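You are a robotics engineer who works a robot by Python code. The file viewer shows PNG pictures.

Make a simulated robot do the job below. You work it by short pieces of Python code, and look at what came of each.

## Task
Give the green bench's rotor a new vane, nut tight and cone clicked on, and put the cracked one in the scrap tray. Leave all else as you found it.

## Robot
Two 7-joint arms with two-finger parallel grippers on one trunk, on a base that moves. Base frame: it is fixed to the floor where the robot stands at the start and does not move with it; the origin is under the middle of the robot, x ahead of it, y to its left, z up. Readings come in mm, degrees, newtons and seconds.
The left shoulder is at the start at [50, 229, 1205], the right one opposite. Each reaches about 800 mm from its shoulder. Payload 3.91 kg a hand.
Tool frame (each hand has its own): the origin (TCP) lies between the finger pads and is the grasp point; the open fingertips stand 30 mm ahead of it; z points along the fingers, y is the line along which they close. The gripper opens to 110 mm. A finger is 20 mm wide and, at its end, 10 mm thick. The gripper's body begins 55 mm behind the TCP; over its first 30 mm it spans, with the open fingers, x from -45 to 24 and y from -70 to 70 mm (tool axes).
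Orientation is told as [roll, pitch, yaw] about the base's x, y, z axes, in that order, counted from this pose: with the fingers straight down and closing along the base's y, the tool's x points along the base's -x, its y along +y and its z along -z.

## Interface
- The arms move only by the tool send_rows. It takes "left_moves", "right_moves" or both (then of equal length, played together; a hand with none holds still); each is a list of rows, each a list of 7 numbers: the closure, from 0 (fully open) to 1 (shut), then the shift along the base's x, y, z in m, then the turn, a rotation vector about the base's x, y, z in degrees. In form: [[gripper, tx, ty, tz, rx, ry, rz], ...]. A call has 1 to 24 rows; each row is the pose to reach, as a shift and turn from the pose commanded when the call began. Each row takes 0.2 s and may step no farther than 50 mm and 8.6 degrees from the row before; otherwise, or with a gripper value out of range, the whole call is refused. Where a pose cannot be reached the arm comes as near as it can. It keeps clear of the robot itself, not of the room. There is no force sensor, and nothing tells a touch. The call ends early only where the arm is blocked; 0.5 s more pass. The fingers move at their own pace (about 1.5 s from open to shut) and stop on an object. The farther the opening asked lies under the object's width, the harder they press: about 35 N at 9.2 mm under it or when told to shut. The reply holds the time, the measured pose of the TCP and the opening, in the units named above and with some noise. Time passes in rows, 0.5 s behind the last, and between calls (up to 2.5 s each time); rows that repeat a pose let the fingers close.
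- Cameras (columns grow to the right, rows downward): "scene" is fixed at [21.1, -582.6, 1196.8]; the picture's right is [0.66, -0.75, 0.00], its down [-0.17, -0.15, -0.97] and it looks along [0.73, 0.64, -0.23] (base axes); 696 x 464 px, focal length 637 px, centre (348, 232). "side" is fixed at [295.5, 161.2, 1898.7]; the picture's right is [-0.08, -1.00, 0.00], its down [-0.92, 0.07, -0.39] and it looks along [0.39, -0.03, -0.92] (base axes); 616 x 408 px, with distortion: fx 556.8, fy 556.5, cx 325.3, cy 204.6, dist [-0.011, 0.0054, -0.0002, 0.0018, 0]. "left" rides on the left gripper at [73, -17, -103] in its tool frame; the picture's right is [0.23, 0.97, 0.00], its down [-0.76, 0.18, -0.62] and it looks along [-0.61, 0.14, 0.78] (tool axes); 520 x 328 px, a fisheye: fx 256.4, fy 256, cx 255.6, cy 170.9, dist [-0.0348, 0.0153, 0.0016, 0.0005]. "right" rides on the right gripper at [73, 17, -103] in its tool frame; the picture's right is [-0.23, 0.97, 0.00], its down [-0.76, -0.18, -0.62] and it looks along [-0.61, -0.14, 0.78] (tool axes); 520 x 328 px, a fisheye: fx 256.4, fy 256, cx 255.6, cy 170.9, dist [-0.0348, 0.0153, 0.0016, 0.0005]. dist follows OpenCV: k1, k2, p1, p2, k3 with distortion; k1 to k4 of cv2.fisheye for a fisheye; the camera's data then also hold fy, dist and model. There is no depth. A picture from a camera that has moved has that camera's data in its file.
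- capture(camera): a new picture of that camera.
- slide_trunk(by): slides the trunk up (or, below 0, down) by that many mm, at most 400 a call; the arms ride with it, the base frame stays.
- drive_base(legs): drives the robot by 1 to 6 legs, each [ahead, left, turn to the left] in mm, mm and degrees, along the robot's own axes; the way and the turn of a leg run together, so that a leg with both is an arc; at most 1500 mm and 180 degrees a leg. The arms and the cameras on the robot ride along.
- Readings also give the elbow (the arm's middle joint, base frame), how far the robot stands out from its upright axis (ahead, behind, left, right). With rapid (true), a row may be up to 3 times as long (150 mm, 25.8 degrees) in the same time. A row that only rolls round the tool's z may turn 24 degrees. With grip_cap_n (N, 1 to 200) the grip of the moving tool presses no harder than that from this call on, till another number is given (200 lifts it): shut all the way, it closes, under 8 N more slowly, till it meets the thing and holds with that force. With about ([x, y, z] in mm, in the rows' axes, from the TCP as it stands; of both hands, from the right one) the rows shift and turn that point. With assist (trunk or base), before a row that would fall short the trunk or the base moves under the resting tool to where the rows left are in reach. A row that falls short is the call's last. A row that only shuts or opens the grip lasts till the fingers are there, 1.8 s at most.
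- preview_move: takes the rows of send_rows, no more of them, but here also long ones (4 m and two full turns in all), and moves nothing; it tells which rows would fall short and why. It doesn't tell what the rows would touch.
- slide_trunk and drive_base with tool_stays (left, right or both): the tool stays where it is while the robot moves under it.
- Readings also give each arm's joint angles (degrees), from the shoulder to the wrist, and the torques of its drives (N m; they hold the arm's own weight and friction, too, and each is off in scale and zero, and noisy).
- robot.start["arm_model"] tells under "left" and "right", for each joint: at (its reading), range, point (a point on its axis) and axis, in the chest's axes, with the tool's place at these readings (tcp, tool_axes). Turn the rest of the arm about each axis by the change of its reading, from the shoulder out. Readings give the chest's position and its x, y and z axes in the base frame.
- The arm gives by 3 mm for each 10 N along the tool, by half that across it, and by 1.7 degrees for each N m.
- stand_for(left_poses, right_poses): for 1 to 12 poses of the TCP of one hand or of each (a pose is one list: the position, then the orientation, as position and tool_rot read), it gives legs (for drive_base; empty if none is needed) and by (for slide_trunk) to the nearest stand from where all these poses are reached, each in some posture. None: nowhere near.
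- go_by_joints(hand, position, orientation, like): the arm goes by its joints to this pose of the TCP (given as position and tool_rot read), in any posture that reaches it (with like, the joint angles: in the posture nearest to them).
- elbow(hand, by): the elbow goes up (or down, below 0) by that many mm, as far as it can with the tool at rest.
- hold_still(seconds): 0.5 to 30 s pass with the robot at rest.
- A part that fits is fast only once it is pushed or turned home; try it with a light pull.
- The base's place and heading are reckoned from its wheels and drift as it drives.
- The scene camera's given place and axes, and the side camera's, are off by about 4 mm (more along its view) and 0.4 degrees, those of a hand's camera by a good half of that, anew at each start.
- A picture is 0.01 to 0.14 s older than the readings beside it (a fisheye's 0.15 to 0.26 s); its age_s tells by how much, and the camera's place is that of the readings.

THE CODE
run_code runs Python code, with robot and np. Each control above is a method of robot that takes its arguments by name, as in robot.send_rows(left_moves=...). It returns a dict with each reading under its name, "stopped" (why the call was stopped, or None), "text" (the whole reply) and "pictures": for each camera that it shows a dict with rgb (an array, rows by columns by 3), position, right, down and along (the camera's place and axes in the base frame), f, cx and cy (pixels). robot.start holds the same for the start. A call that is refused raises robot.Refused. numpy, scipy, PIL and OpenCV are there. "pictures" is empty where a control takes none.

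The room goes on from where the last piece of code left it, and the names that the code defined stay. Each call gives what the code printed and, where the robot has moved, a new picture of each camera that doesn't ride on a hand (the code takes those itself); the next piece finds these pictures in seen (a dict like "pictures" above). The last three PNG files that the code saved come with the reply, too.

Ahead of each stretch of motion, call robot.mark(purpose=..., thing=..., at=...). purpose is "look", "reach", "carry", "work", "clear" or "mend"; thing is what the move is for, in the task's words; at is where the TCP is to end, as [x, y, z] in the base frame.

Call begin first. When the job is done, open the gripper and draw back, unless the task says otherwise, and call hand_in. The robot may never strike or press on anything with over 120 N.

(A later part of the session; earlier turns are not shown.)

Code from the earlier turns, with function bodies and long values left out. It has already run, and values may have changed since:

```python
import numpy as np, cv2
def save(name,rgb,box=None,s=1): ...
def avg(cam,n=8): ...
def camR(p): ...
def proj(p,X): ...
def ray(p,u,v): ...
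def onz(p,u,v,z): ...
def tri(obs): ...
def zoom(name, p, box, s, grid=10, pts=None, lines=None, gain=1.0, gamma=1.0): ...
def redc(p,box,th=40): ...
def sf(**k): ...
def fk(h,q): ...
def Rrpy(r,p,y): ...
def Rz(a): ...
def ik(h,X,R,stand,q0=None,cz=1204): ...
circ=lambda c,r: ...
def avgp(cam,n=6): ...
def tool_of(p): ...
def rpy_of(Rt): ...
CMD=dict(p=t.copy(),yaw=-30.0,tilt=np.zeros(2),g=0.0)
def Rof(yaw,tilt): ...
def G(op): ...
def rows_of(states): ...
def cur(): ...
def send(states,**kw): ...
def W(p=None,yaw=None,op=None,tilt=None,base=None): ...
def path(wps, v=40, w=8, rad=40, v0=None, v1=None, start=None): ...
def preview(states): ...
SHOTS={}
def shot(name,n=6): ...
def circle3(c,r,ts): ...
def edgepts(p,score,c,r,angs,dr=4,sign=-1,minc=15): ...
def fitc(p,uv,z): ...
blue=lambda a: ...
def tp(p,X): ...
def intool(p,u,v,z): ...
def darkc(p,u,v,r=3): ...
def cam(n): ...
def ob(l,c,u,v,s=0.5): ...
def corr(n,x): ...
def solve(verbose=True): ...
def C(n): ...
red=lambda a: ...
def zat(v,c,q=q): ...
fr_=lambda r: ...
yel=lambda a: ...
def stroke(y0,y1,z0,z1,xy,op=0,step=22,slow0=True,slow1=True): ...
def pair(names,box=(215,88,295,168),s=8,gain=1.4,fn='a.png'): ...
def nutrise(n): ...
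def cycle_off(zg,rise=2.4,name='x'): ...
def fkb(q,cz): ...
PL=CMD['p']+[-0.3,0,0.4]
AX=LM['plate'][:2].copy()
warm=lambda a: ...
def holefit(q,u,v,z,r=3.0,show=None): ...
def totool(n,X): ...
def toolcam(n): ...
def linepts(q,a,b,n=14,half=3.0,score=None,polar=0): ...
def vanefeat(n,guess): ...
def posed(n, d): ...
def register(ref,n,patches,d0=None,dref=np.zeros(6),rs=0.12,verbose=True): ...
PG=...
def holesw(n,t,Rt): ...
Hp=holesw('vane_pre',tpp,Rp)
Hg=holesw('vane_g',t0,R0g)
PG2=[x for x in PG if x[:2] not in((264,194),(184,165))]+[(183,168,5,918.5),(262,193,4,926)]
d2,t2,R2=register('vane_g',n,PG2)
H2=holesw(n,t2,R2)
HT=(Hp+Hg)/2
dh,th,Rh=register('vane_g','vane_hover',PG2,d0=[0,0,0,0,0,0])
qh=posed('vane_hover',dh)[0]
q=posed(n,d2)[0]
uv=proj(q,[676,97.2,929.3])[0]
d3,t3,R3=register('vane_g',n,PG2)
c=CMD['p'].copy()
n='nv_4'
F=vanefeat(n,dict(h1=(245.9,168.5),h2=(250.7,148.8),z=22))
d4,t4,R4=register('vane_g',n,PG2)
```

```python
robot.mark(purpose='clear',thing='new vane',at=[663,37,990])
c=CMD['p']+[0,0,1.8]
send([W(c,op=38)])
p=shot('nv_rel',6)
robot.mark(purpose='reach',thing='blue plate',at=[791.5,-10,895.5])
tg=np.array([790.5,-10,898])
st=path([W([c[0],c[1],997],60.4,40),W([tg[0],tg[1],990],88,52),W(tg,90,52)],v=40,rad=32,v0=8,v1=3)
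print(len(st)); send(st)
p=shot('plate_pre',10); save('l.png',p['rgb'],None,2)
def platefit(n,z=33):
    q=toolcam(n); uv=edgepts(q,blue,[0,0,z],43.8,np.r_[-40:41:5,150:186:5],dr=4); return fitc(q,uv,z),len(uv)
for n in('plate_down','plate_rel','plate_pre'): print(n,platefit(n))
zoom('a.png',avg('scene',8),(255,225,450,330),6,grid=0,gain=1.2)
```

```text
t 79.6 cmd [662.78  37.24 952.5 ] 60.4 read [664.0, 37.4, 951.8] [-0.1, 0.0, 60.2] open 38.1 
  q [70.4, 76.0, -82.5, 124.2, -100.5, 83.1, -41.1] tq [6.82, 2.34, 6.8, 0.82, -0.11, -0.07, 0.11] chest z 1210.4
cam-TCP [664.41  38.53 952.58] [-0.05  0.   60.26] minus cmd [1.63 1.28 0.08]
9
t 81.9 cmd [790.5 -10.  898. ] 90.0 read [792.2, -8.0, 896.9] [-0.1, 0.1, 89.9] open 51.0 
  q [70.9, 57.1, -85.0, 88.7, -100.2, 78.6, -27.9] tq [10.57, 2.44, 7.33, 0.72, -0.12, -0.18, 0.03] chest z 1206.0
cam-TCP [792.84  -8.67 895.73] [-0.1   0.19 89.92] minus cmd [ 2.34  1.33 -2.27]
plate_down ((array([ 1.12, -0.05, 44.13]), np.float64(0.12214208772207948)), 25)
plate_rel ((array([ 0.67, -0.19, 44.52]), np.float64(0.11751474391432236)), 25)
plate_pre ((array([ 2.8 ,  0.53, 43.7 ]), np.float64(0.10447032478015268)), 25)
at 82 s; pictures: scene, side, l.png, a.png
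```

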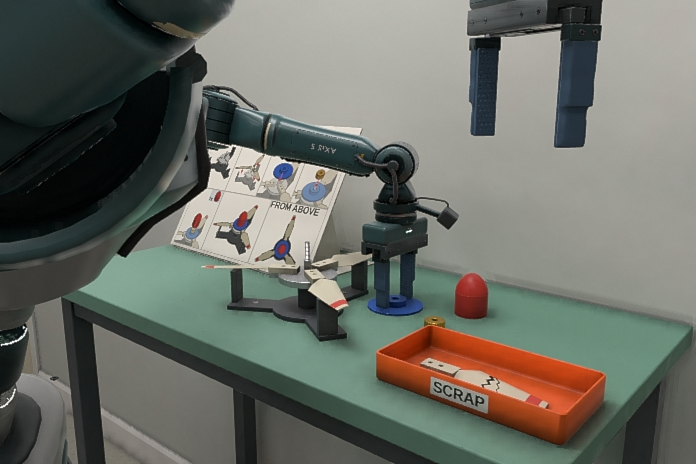

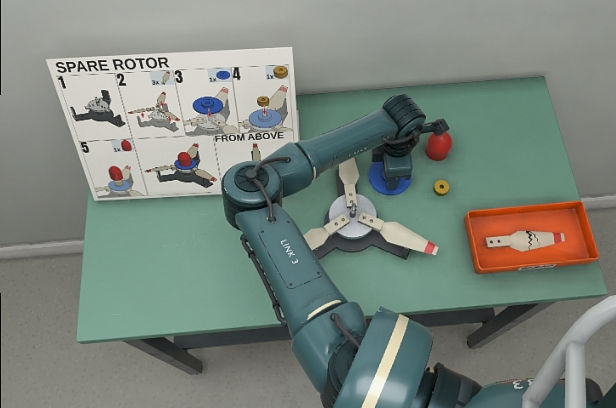

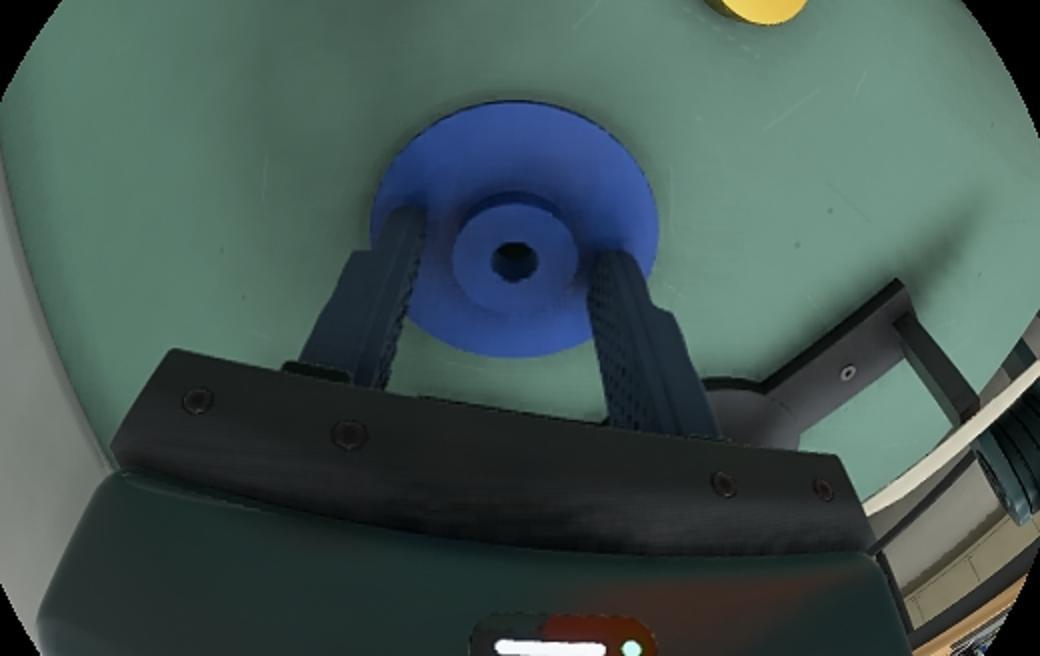

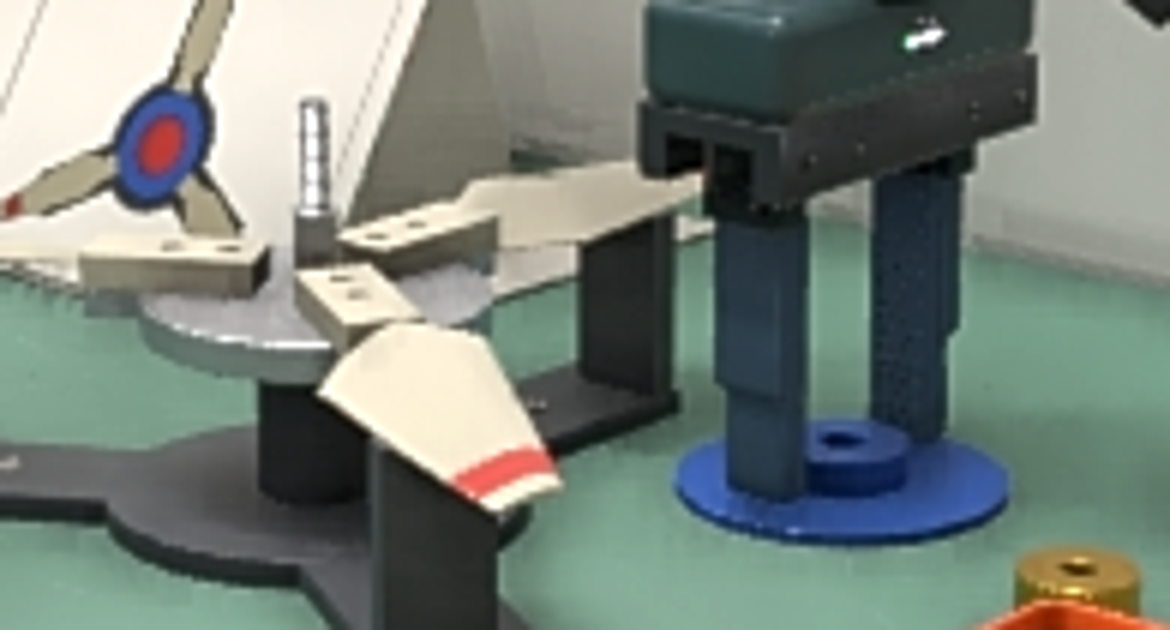

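```python
c=CMD['p']+[-0.6,-1.2,-0.8]
send([W(c,op=44),W(c,op=0)])
p=shot('plate_g2',8); print(platefit('plate_g2'),platefit('plate_up'),platefit('plate_g'))
robot.mark(purpose='carry',thing='blue plate',at=[687,79.6,966])
st=path([W([c[0],c[1],1024],100),W([PL[0],PL[1],1028],138),W([PL[0],PL[1],1011],140)],v=38,rad=42,v0=6,v1=3)
print(len(st)); send(st)
p=shot('plate_over',10); save('l.png',p['rgb'],None,2.5)
zoom('a.png',avg('scene',8),(255,200,365,300),10,grid=5,gain=1.2)
```

```text
t 82.6 cmd [789.9 -11.2 897.2] 90.0 read [791.5, -11.6, 896.3] [-0.1, 0.2, 89.9] open 34.7 
  q [70.9, 57.0, -85.0, 88.8, -100.3, 78.6, -27.6] tq [10.54, 2.15, 7.09, 1.05, -0.13, 0.07, 0.13] chest z 1206.0
cam-TCP [789.94 -10.18 896.94] [-0.12  0.25 89.87] minus cmd [ 0.04  1.02 -0.26]
((array([ 1.28, -0.11, 43.86]), np.float64(0.13672559148630842)), 25) ((array([ 1.19, -0.18, 44.19]), np.float64(0.1273782557330696)), 25) ((array([ 1.15, -0.01, 44.12]), np.float64(0.09539354986955664)), 25)
11
t 85.3 cmd [ 684.7   79.  1011. ] 140.0 read [686.2, 78.3, 1009.2] [0.1, 0.0, 139.9] open 34.7 
  q [77.9, 83.5, -78.9, 122.6, -91.6, 89.9, 29.0] tq [5.75, 0.77, 7.27, -0.4, -0.22, 0.04, 0.09] chest z 1208.1
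cam-TCP [ 687.1    78.03 1009.15] [  0.16   0.16 139.88] minus cmd [ 2.4  -0.97 -1.85]
at 85 s; pictures: scene, side, l.png, a.png
```

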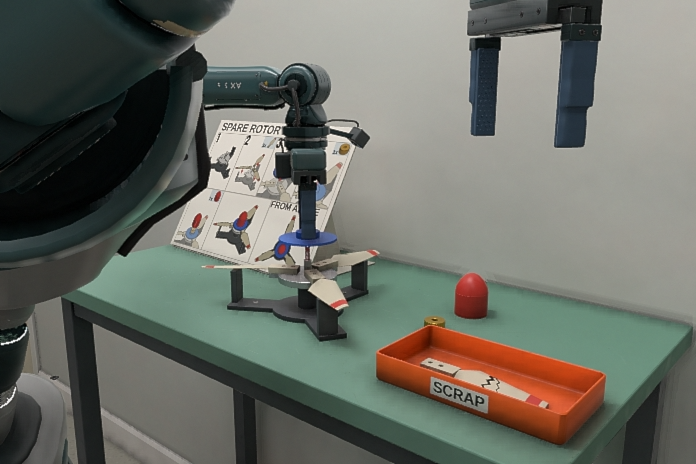

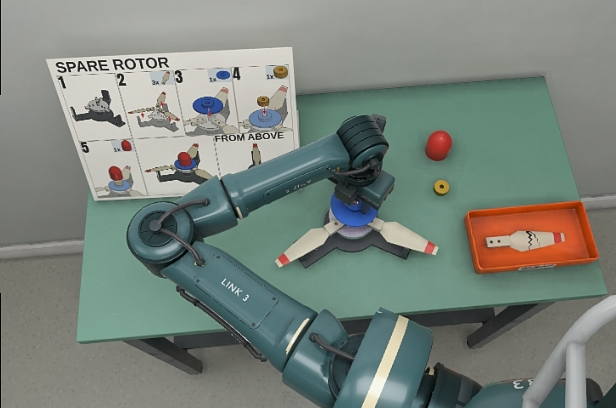

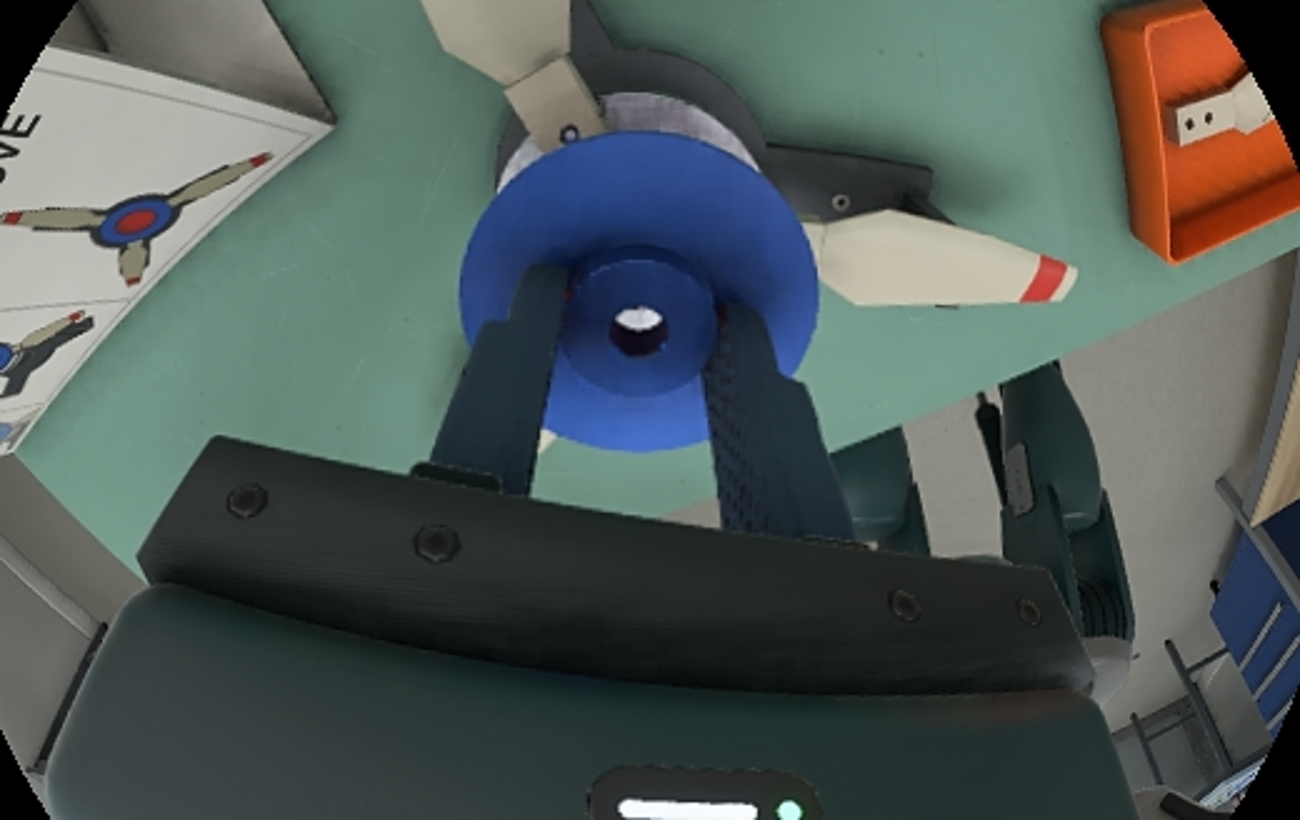

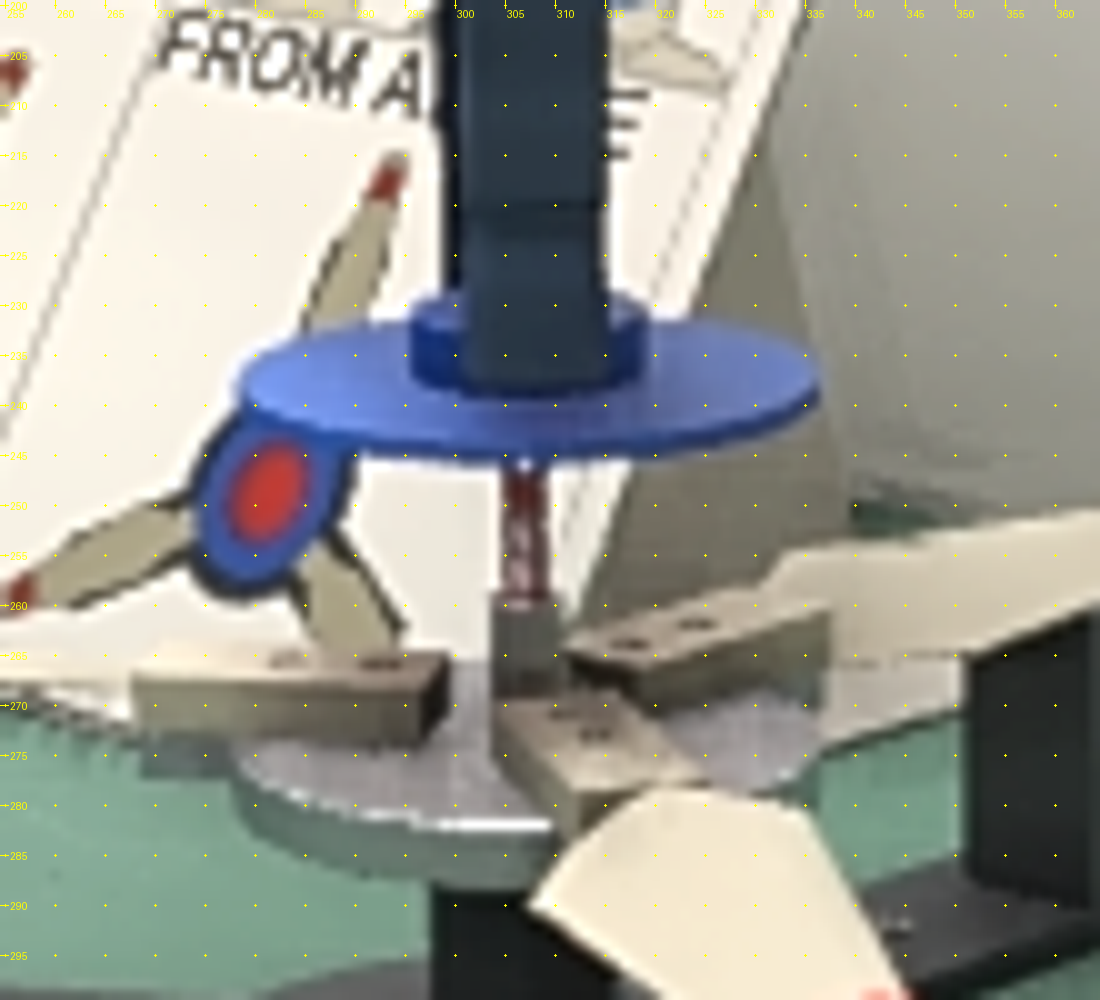

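```python
PP=[(353,96.5,8,866),(191,46,7,928),(223,28,7,928),(394,81,7,865),(247,22,6,866),(321,68,5,865),(116,60,8,862),(373,25,5,859),(391,27,5,859),(285,32,7,865),(196,62,4,865),(471,14,8,880),(85,77,7,872)]
tg_,Rg_=tool_of(SHOTS['plate_g']); print(tg_,rpy_of(Rg_))
d,tU,RU=register('plate_g','plate_up',PP)
d,tO,RO=register('plate_g','plate_over',PP)
def pc(n,t,Rt):
    (x,y,r),e=platefit(n)[0]; z=(33+103.3-2)*44.12/r-101.3; (x,y,r),e=platefit(n,z)[0]; return t+Rt@np.array([x,y,z])
print('plate seated',pc('plate_g',tg_,Rg_),'up',pc('plate_up',tU,RU),'over',pc('plate_over',tO,RO))
q=posed('plate_over',d)[0]
grey=lambda a:a.mean(2)
uv=edgepts(q,grey,[*AX,918.5],45,np.r_[-75:-24:4],dr=2.5,minc=25); X=np.array([onz(q,u,v,918.5) for u,v in uv]); print(len(uv),np.hypot(*(X[:,:2]-AX).T))
pair(['plate_g','plate_over'],box=(215,95,295,170),s=8,gain=1.6)
```

```text
[686.54  79.84 965.52] [ -0.14   0.03 139.93]
plate_up vs plate_g d [-0.37  0.2   0.61  0.33  0.05 -0.02] TCP [ 686.44   77.77 1020.89] [ -0.28  -0.33 139.89] ncc [ 0.55  0.95  0.97  0.99  0.84  0.96  0.98  0.95  0.93  0.7  -0.15  0.76  0.98]
plate_over vs plate_g d [-0.68 -0.89  1.71  0.26  0.11  0.13] TCP [ 686.42   77.14 1010.85] [  0.03  -0.09 140.01] ncc [0.86 0.97 0.98 0.99 0.8  0.95 0.98 0.95 0.96 0.77 0.03 0.83 0.99]
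plate seated [687.5   79.17 932.53] up [687.53  77.34 988.09] over [687.44  76.7  977.42]
13 [45.53 45.52 45.35 45.45 45.56 45.63 45.99 46.19 46.13 46.19 46.05 46.02 45.94]
at 85 s; pictures: a.png
```

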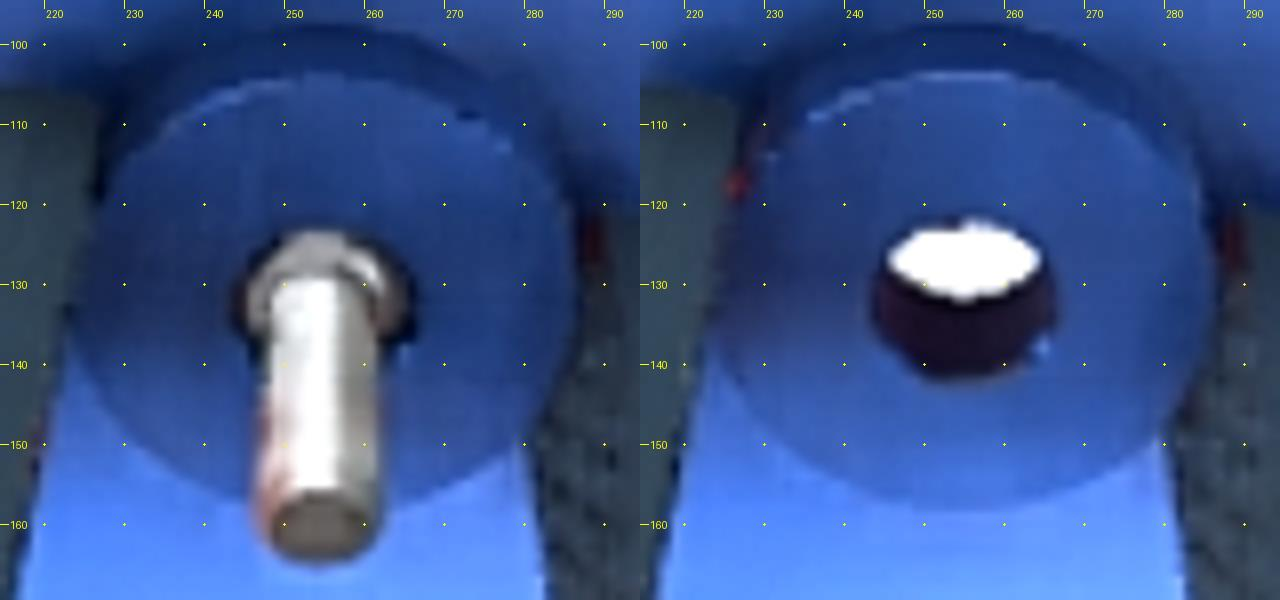

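```python
c=CMD['p'].copy()
send([W(c+[0,1.6,-1.5]),W(c+[0,1.9,-5]),W(c+[0,1.7,-12]),W(c+[0,1.4,-21]),W(c+[0,1.2,-28]),W(c+[0,1.1,-31])])
p=shot('plate_mid',10)
d,tM,RM_=register('plate_g','plate_mid',PP)
print('seated',pc('plate_g',tg_,Rg_),'now',pc('plate_mid',tM,RM_))
pair(['plate_g','plate_mid'],box=(215,95,295,170),s=8,gain=1.6)
```

```text
t 87.0 cmd [684.7  80.1 980. ] 140.0 read [685.2, 79.6, 980.5] [0.1, -0.1, 139.8] open 34.7 
  q [74.1, 83.5, -81.1, 122.2, -95.1, 85.1, 28.7] tq [5.31, 2.19, 6.89, 0.05, -0.14, -0.13, 0.13] chest z 1208.1
cam-TCP [685.23  80.34 978.56] [  0.08  -0.03 139.89] minus cmd [ 0.53  0.24 -1.44]
plate_mid vs plate_g d [ 1.01 -0.75  2.09  0.41 -0.16 -0.08] TCP [686.24  79.59 980.65] [ -0.33  -0.17 139.8 ] ncc [0.91 0.95 0.98 0.99 0.93 0.98 0.9  0.96 0.98 0.77 0.69 0.98 0.92]
seated [687.5   79.17 932.53] now [687.18  79.3  947.07]
at 87 s; pictures: scene, side, a.png
```

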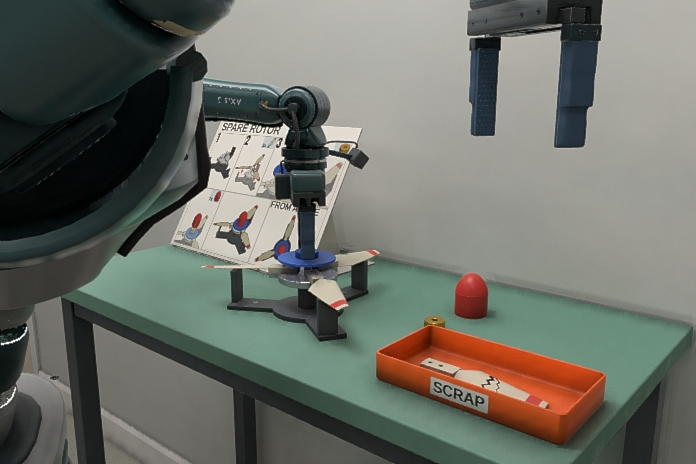

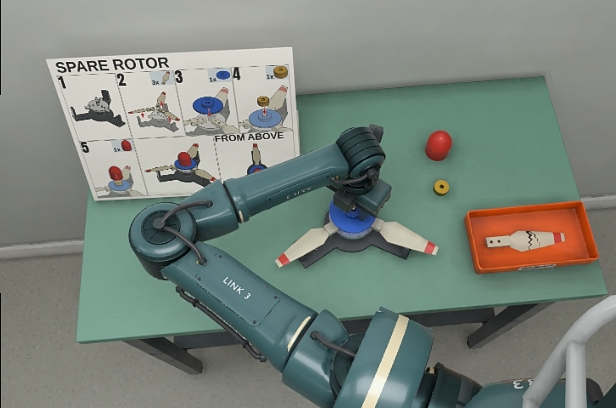

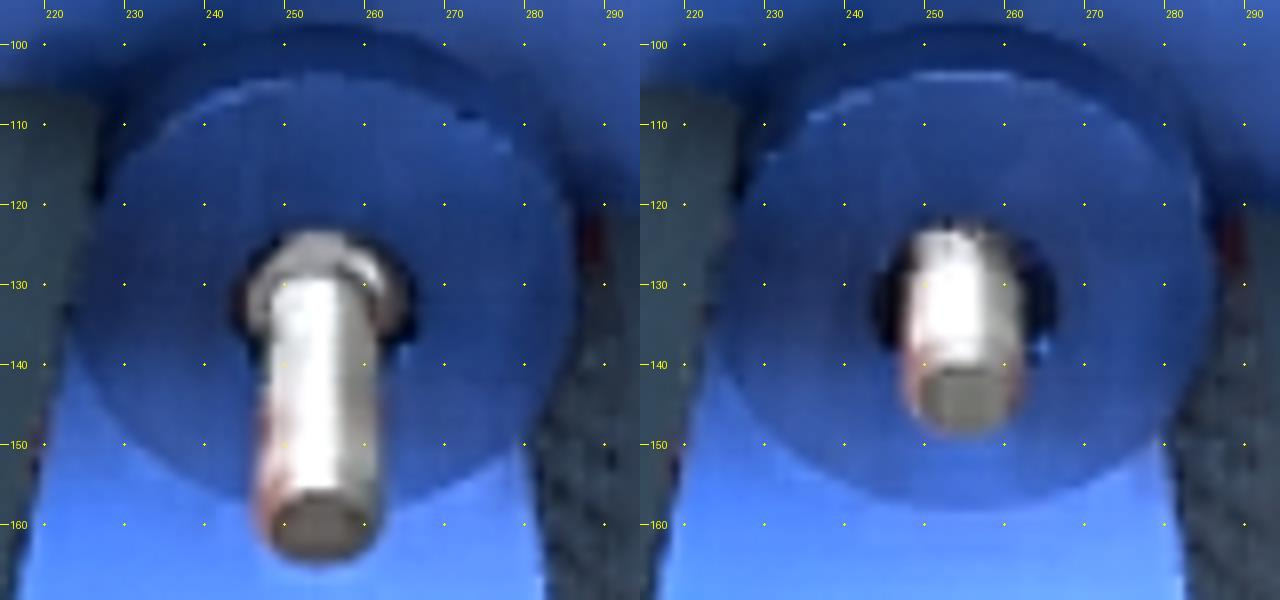

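```python
c=CMD['p'].copy()
send([W(c+[0.1,-0.1,-3]),W(c+[0.2,-0.2,-7]),W(c+[0.2,-0.3,-11]),W(c+[0.2,-0.3,-14.2])])
p=shot('plate_seat',10)
d,tM,RM_=register('plate_g','plate_seat',PP)
print('seated',pc('plate_g',tg_,Rg_),'now',pc('plate_seat',tM,RM_))
pair(['plate_g','plate_seat'],box=(215,95,295,170),s=8,gain=1.6)
zoom('b.png',avg('scene',8),(270,225,345,290),12,grid=5,gain=1.3)
```

```text
t 88.0 cmd [684.9  79.8 965.8] 140.0 read [687.0, 78.7, 966.0] [0.0, 0.0, 140.0] open 34.7 
  q [72.7, 83.1, -82.0, 121.8, -96.7, 83.3, 29.0] tq [3.44, 1.34, 5.88, 0.71, 0.15, 0.06, 0.13] chest z 1208.2
cam-TCP [686.5   79.5  966.17] [ -0.03   0.17 139.95] minus cmd [ 1.6  -0.3   0.37]
plate_seat vs plate_g d [ 0.06  0.5   3.06 -0.04 -0.07 -0.03] TCP [686.56  80.01 969.24] [ -0.05   0.25 139.92] ncc [0.99 0.99 0.99 1.   0.99 0.98 0.99 0.98 0.97 0.95 0.9  1.   0.99]
seated [687.5   79.17 932.53] now [687.5   79.39 935.55]
at 88 s; pictures: scene, side, a.png, b.png
```

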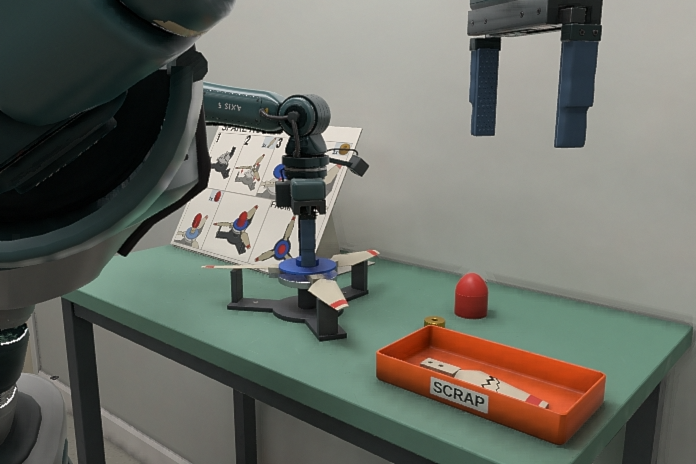

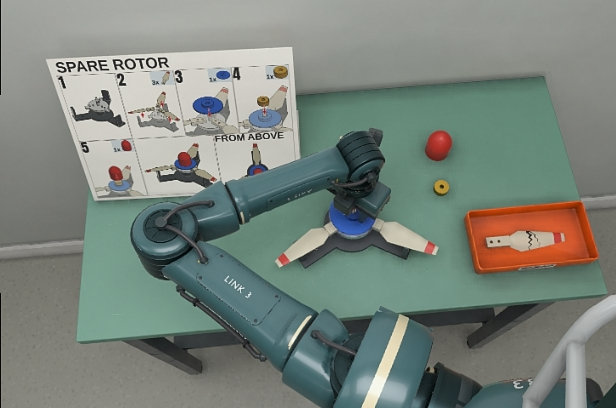

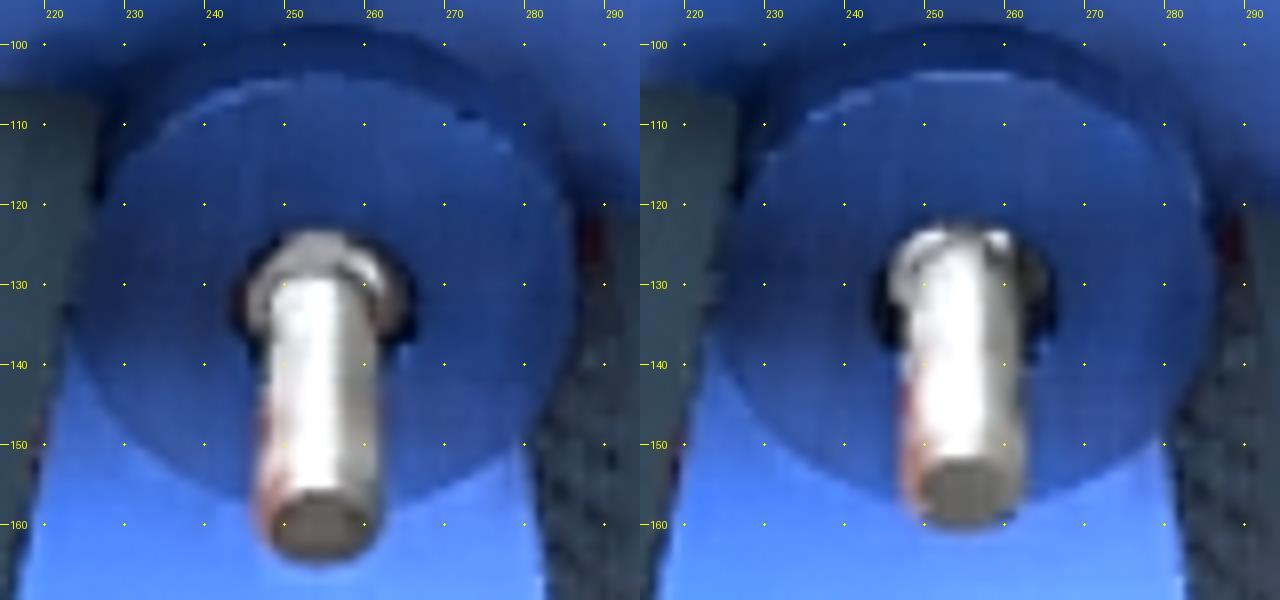

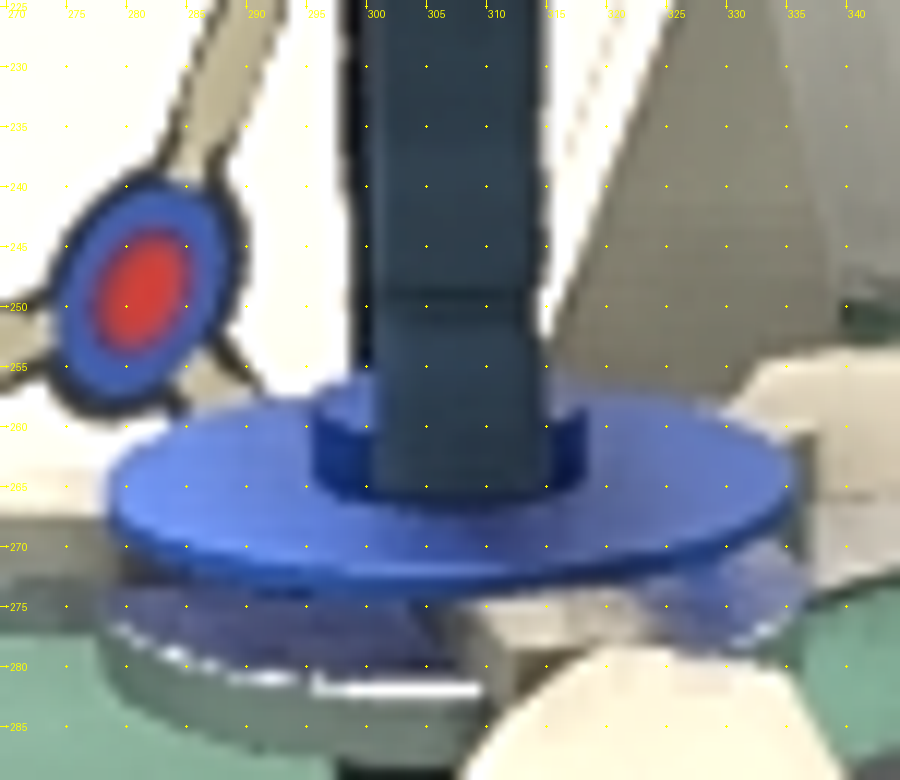

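```python
robot.mark(purpose='clear',thing='blue plate',at=[687,79.6,1010])
c=CMD['p']+[0,0,1.8]
send([W(c,op=52)])
p=shot('plate_rel2',8)
pair(['plate0','plate_rel2'],box=(215,95,295,170),s=8,gain=1.6,fn='b.png')
robot.mark(purpose='reach',thing='nut',at=[752,-110.5,894.7])
tg=np.array([750.2,-110.3,896.0])
st=path([W([c[0],c[1],1030],146,52),W([tg[0],tg[1],1000],200,48),W(tg+[0,0,.8],205,48)],v=42,rad=38,v0=8,v1=4)+[W(tg,205,48)]
print(len(st)); send(st)
p=shot('nut_pre',10)
def nutfit(n,z=20.5):
    q=toolcam(n); uv=edgepts(q,lambda a:a[...,0]-a[...,2],[0,0,z],15.2,np.r_[-50:31:5,120:216:5],dr=4,minc=25); return fitc(q,uv,z),len(uv)
for n in('nut_g0','nut_t4','nut_up','nut_down','nut_rel','nut_pre'): print(n,nutfit(n))
pair(['nut_down','nut_pre'],box=(205,88,305,168),s=7,gain=1.3)
zoom('c.png',avg('scene',8),(255,225,365,315),9,grid=5,gain=1.2)
```

```text
t 88.7 cmd [684.9  79.8 967.6] 140.0 read [686.0, 79.4, 966.8] [0.0, 0.0, 140.0] open 51.6 
  q [72.6, 83.2, -82.0, 122.1, -96.8, 83.3, 29.2] tq [5.82, 2.45, 7.02, 0.2, -0.04, -0.07, 0.02] chest z 1208.1
cam-TCP [684.63  79.68 967.28] [ -0.18   0.13 139.93] minus cmd [-0.27 -0.12 -0.32]
14
t 91.8 cmd [ 750.2 -110.3  896. ] 205.0 read [752.2, -110.5, 894.5] [0.0, -0.2, -155.0] open 47.8 
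  q [71.1, 43.1, -84.8, 87.5, -103.3, 81.6, 99.7] tq [11.79, 1.83, 7.17, 0.96, -0.12, -0.08, 0.05] chest z 1208.6
cam-TCP [ 751.53 -110.59  895.68] [   0.09   -0.04 -155.1 ] minus cmd [ 1.33 -0.29 -0.32]
nut_g0 ((array([ 0.75,  0.06, 15.22]), np.float64(0.11402850954046416)), 37)
nut_t4 ((array([ 1.88, -0.11, 15.02]), np.float64(0.15950339758245882)), 37)
nut_up ((array([ 2.  , -0.19, 15.08]), np.float64(0.4620959222988442)), 37)
nut_down ((array([ 1.69, -0.12, 14.94]), np.float64(0.13129741130434958)), 37)
nut_rel ((array([ 0.65,  1.18, 15.26]), np.float64(0.16520182897960276)), 37)
nut_pre ((array([ 2.46, -0.63, 14.77]), np.float64(0.11530914161552701)), 37)
at 92 s; pictures: scene, side, b.png, a.png, c.png
```

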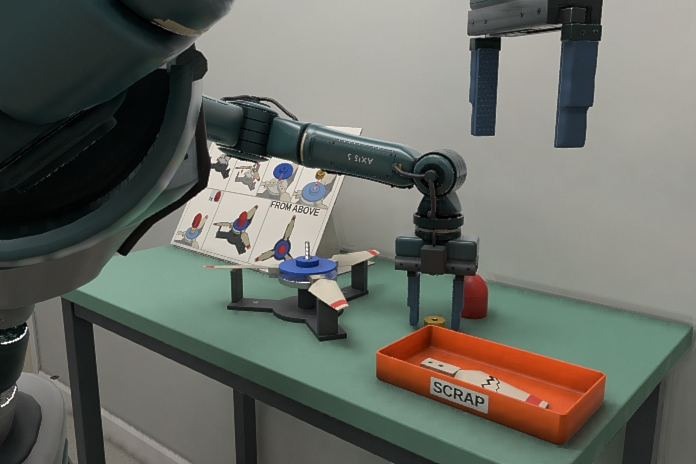

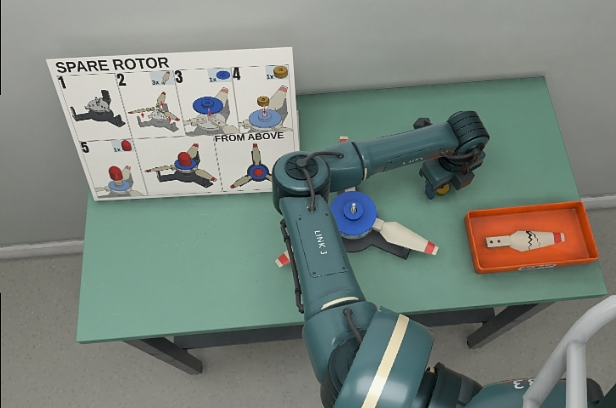

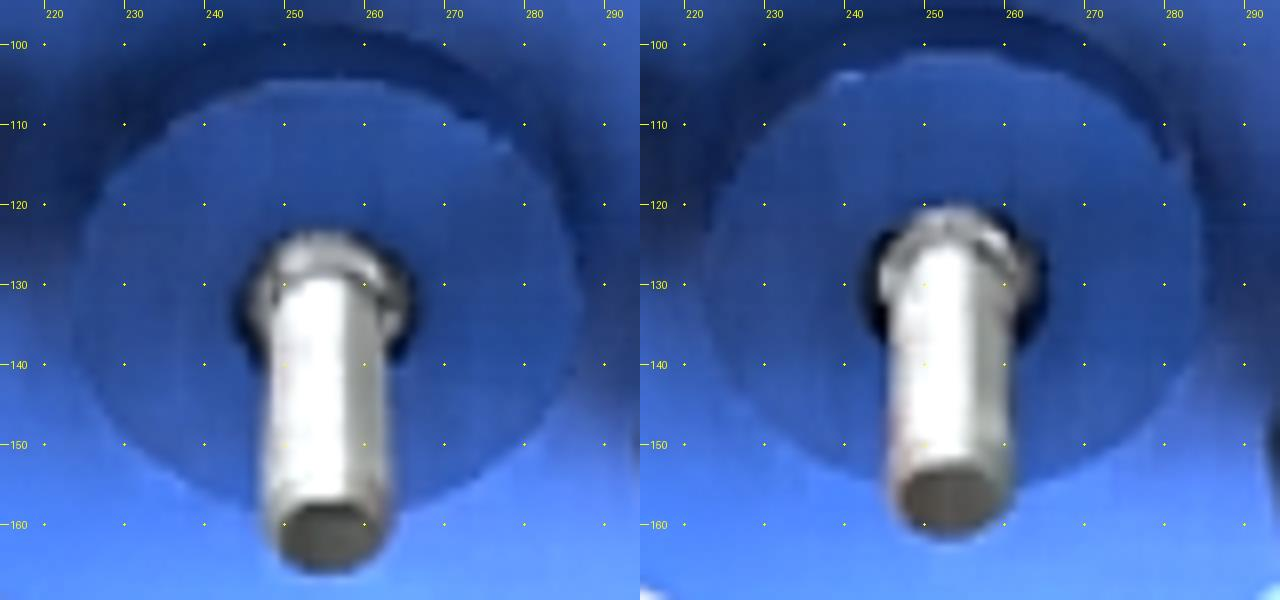

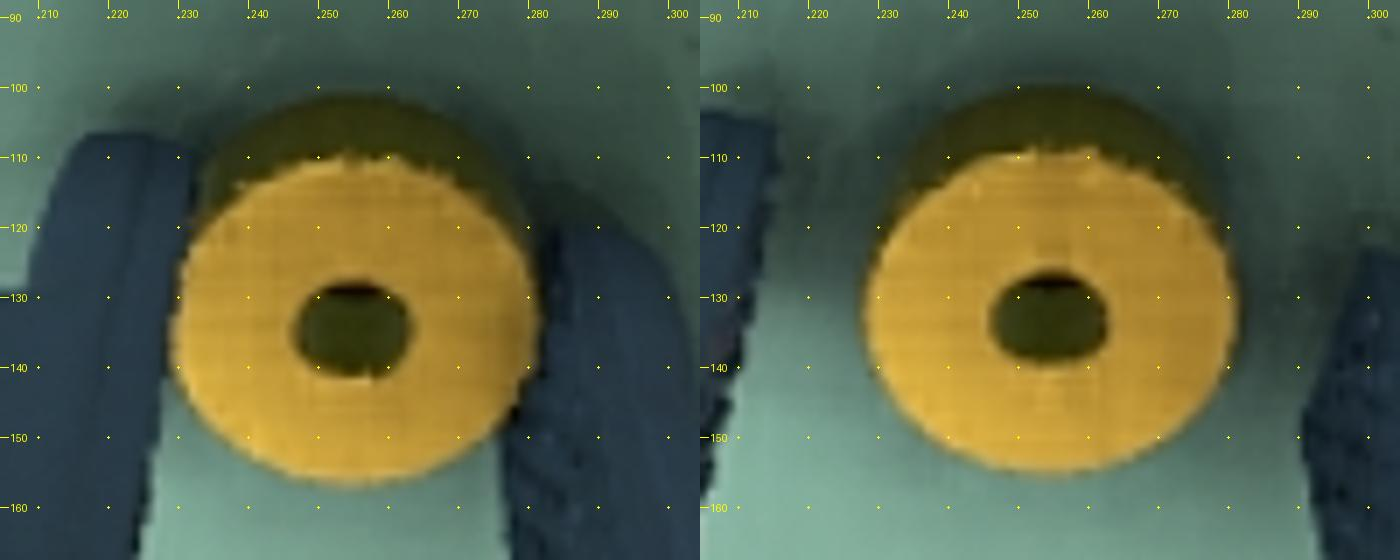

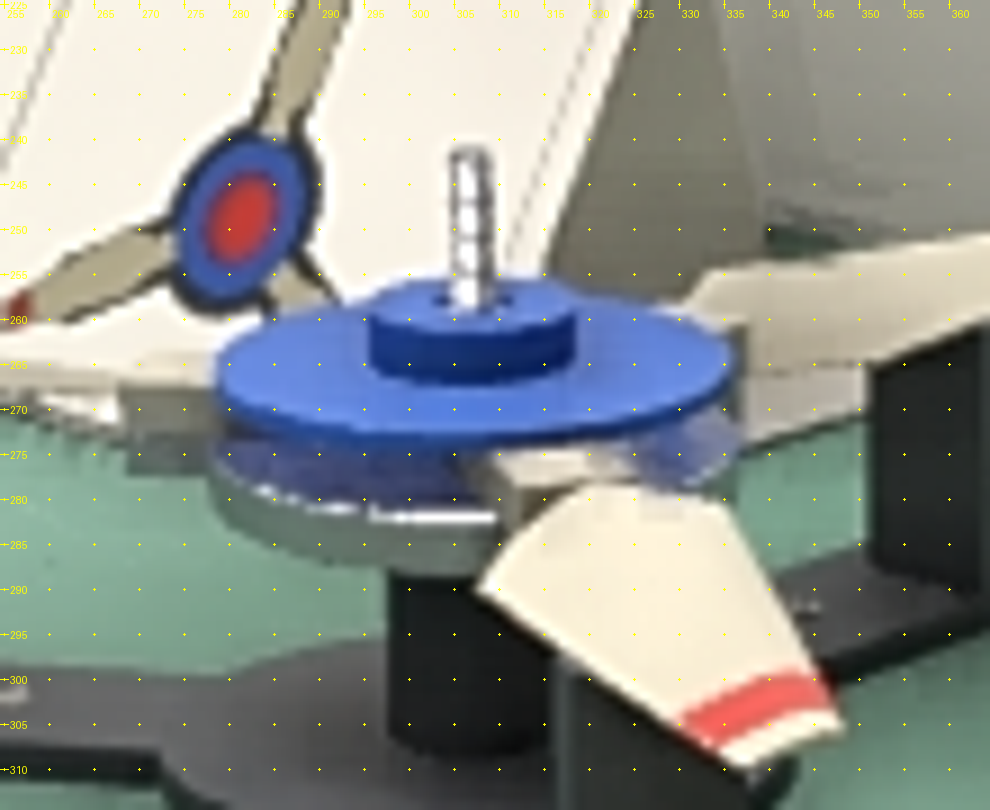

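```python
c=CMD['p']+[0.4,0.1,-1.6]
send([W(c,op=40),W(c,op=0)])
p=shot('nut_g2',8); print(nutfit('nut_g2'))
robot.mark(purpose='carry',thing='nut',at=[687,79.6,982])
tg=np.array([684.8,79.6,1008.5])
st=path([W([c[0],c[1],1018],215),W([tg[0],tg[1],1026],266),W(tg+[0,0,.6],270)],v=40,rad=42,v0=6,v1=4)+[W(tg,270)]
print(len(st)); send(st)
p=shot('nut_over',12); save('l.png',p['rgb'],None,2.5); print(nutfit('nut_over'))
pair(['nut_up','nut_over'],box=(200,60,310,170),s=6,gain=1.3)
zoom('b.png',avg('scene',8),(280,205,335,280),12,grid=5,gain=1.2)
```

```text
t 92.4 cmd [ 750.6 -110.2  894.4] 205.0 read [752.4, -109.3, 893.2] [0.0, -0.2, -155.0] open 28.4 
  q [70.9, 43.3, -84.9, 87.6, -103.4, 81.4, 99.7] tq [11.84, 0.95, 7.96, 1.26, -0.16, 0.04, 0.11] chest z 1208.6
cam-TCP [ 750.47 -109.08  892.04] [  -0.04   -0.12 -155.15] minus cmd [-0.13  1.12 -2.36]
((array([ 0.03, -0.06, 15.07]), np.float64(0.09934204708258514)), 37)
14
t 95.5 cmd [ 684.8   79.6 1008.5] 270.0 read [685.8, 79.8, 1007.8] [-0.2, -0.1, -90.2] open 28.3 
  q [75.0, 83.8, -76.6, 122.6, -92.0, 89.7, 158.6] tq [5.55, 1.32, 7.28, -0.23, -0.12, 0.02, 0.05] chest z 1210.8
cam-TCP [ 685.63   81.26 1007.36] [ -0.17   0.15 -90.24] minus cmd [ 0.83  1.66 -1.14]
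((array([ 0.31, -0.23, 15.32]), np.float64(1.1117815713665566)), 37)
at 96 s; pictures: scene, side, l.png, a.png, b.png
```

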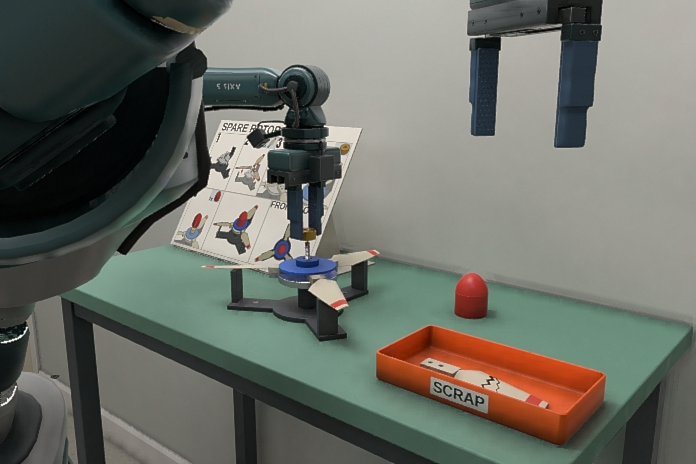

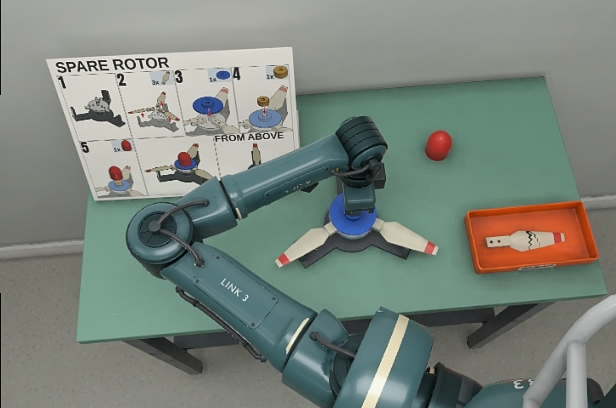

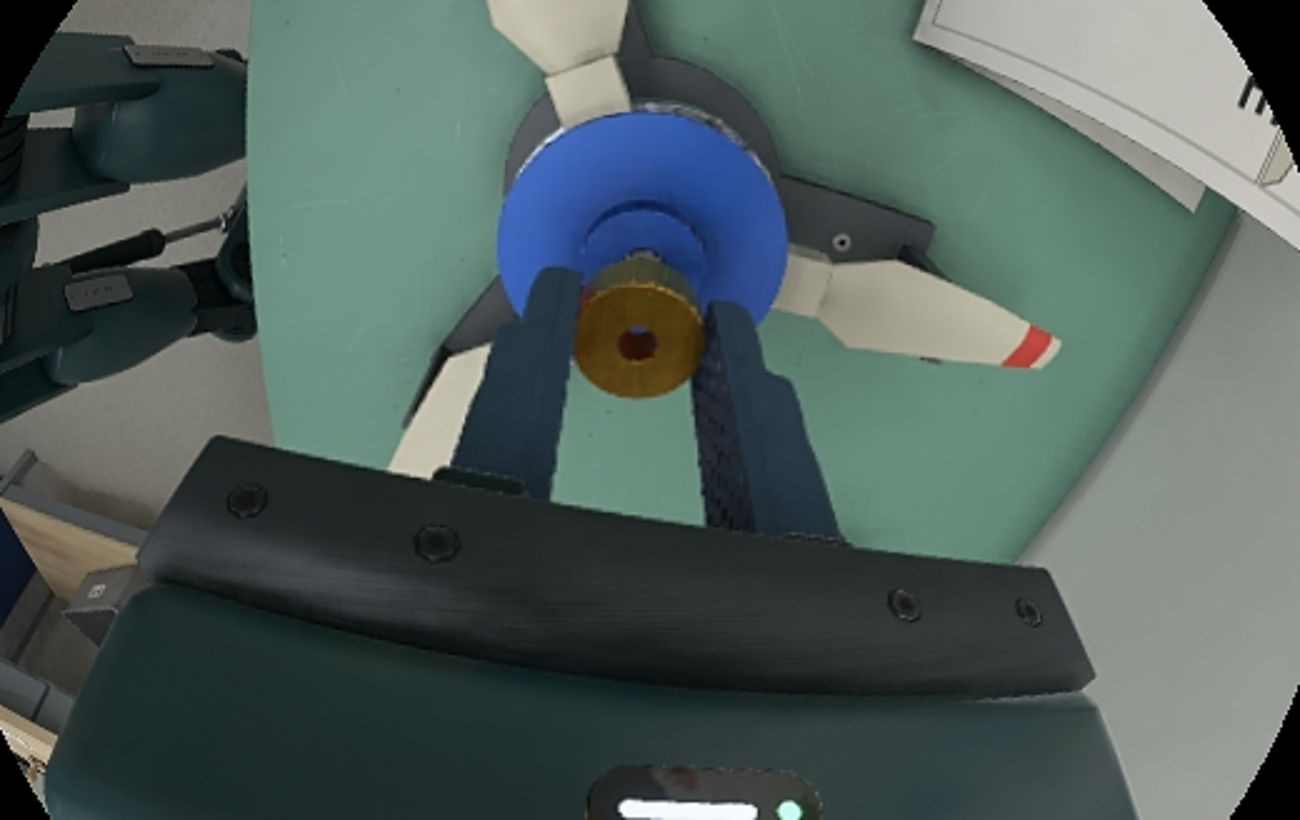

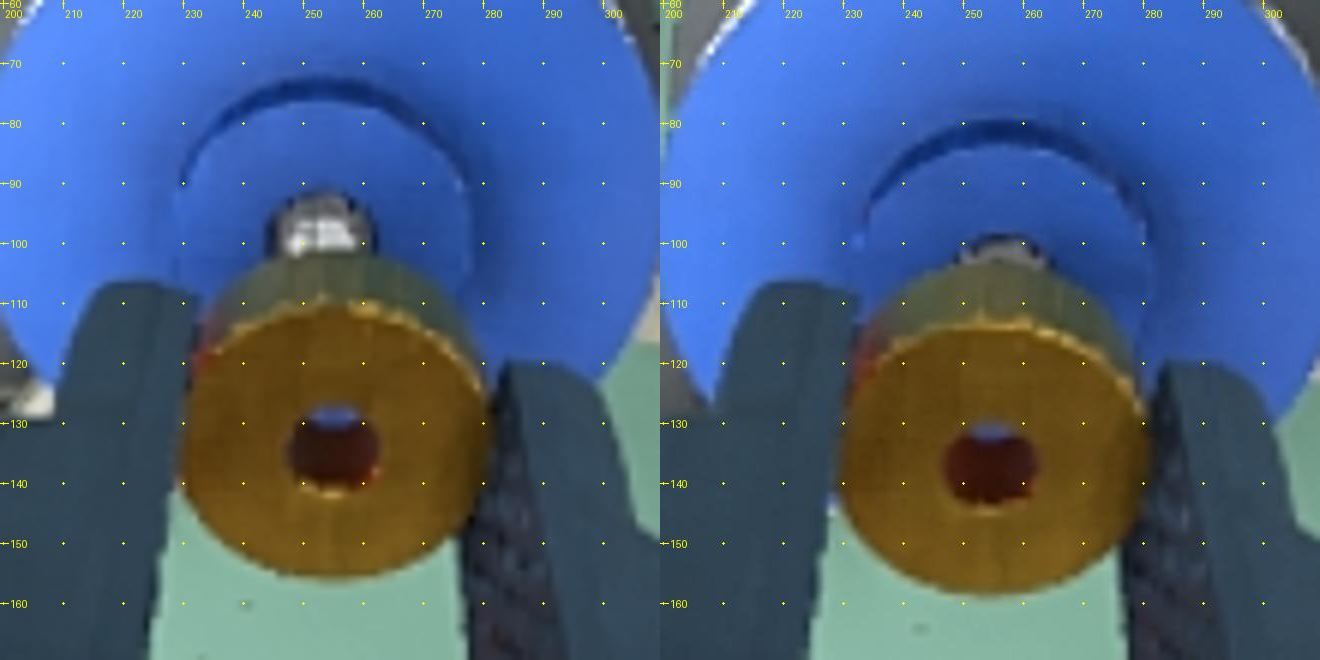

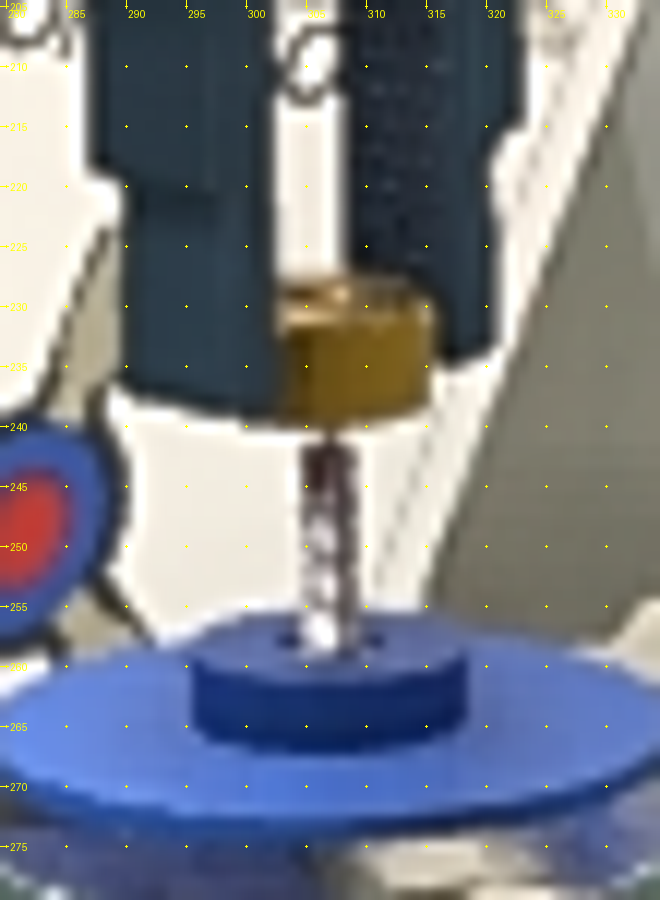

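```python
def plate_tool(n,z0,angs):
    q=toolcam(n); z=z0
    uv=edgepts(q,blue,[0,0,z],43.8,angs,dr=5)
    (x,y,r),e=fitc(q,uv,z); z=(z+101.3)*43.85/r-101.3; (x,y,r),e=fitc(q,uv,z)
    uv=edgepts(q,blue,[x,y,z],43.8,angs,dr=2)
    (x,y,r),e=fitc(q,uv,z); z=(z+101.3)*43.85/r-101.3; (x,y,r),e=fitc(q,uv,z); return np.array([x,y,z]),round(e,2),len(uv)
an=np.r_[-90:66:4]
for n,z in (('nut_t1',45),('nut_t2',46),('nut_t3',47),('nut_t4',50),('nut_up',78),('nut_over',74)):
    print(n,plate_tool(n,z,an),nutfit(n)[0][0], tool_of(SHOTS[n])[0][2]-933)
PN=[(346,103,7,866),(386,95,7,865),(206,34,7,928),(239,23,7,928),(322,74,6,865),(437,148,9,922),(258,22,5,865),(194,60,4,865),(375,9,7,864)]
d,tN,RN=register('nut_t3','nut_over',PN); t3_,R3_=tool_of(SHOTS['nut_t3'])
def nutc(n,t,Rt):
    (x,y,r),e=nutfit(n)[0]; z=(20.5+101.3)*15.15/r-101.3; (x,y,r),e=nutfit(n,z)[0]; return t+Rt@np.array([x,y,z])
print('on stud',nutc('nut_t3',t3_,R3_),'now',nutc('nut_g2',tN,RN))
```

```text
nut_t1 (array([ 1.47, -0.07, 45.32]), np.float64(0.09), 39) [ 1.21  0.02 15.23] 45.03475598258001
nut_t2 (array([ 1.86, -0.03, 47.45]), np.float64(0.1), 39) [ 2.28 -0.11 15.19] 45.347090878568
nut_t3 (array([ 1.2 , -0.13, 48.05]), np.float64(0.11), 39) [ 1.24  0.06 15.15] 46.55427663241153
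nut_t4 (array([ 1.48, -0.16, 52.07]), np.float64(0.1), 39) [ 1.88 -0.11 15.02] 50.884849794257434
nut_up (array([ 2.5 , -2.15, 78.12]), np.float64(0.1), 39) [ 2.   -0.19 15.08] 78.38354495993372
nut_over (array([-1.41,  1.4 , 75.39]), np.float64(0.1), 39) [ 0.31 -0.23 15.32] 74.35853417568114
nut_over vs nut_t3 d [-0.17 -0.7  -0.98  0.19 -0.08  2.13] TCP [ 685.46   80.56 1006.38] [ -0.09   0.34 -88.11] ncc [0.97 0.99 0.97 0.99 0.97 0.9  0.68 0.98 0.98]
on stud [687.46  79.75 959.03] now [685.46  80.34 985.24]
at 96 s; pictures: none, as the robot has not moved
```

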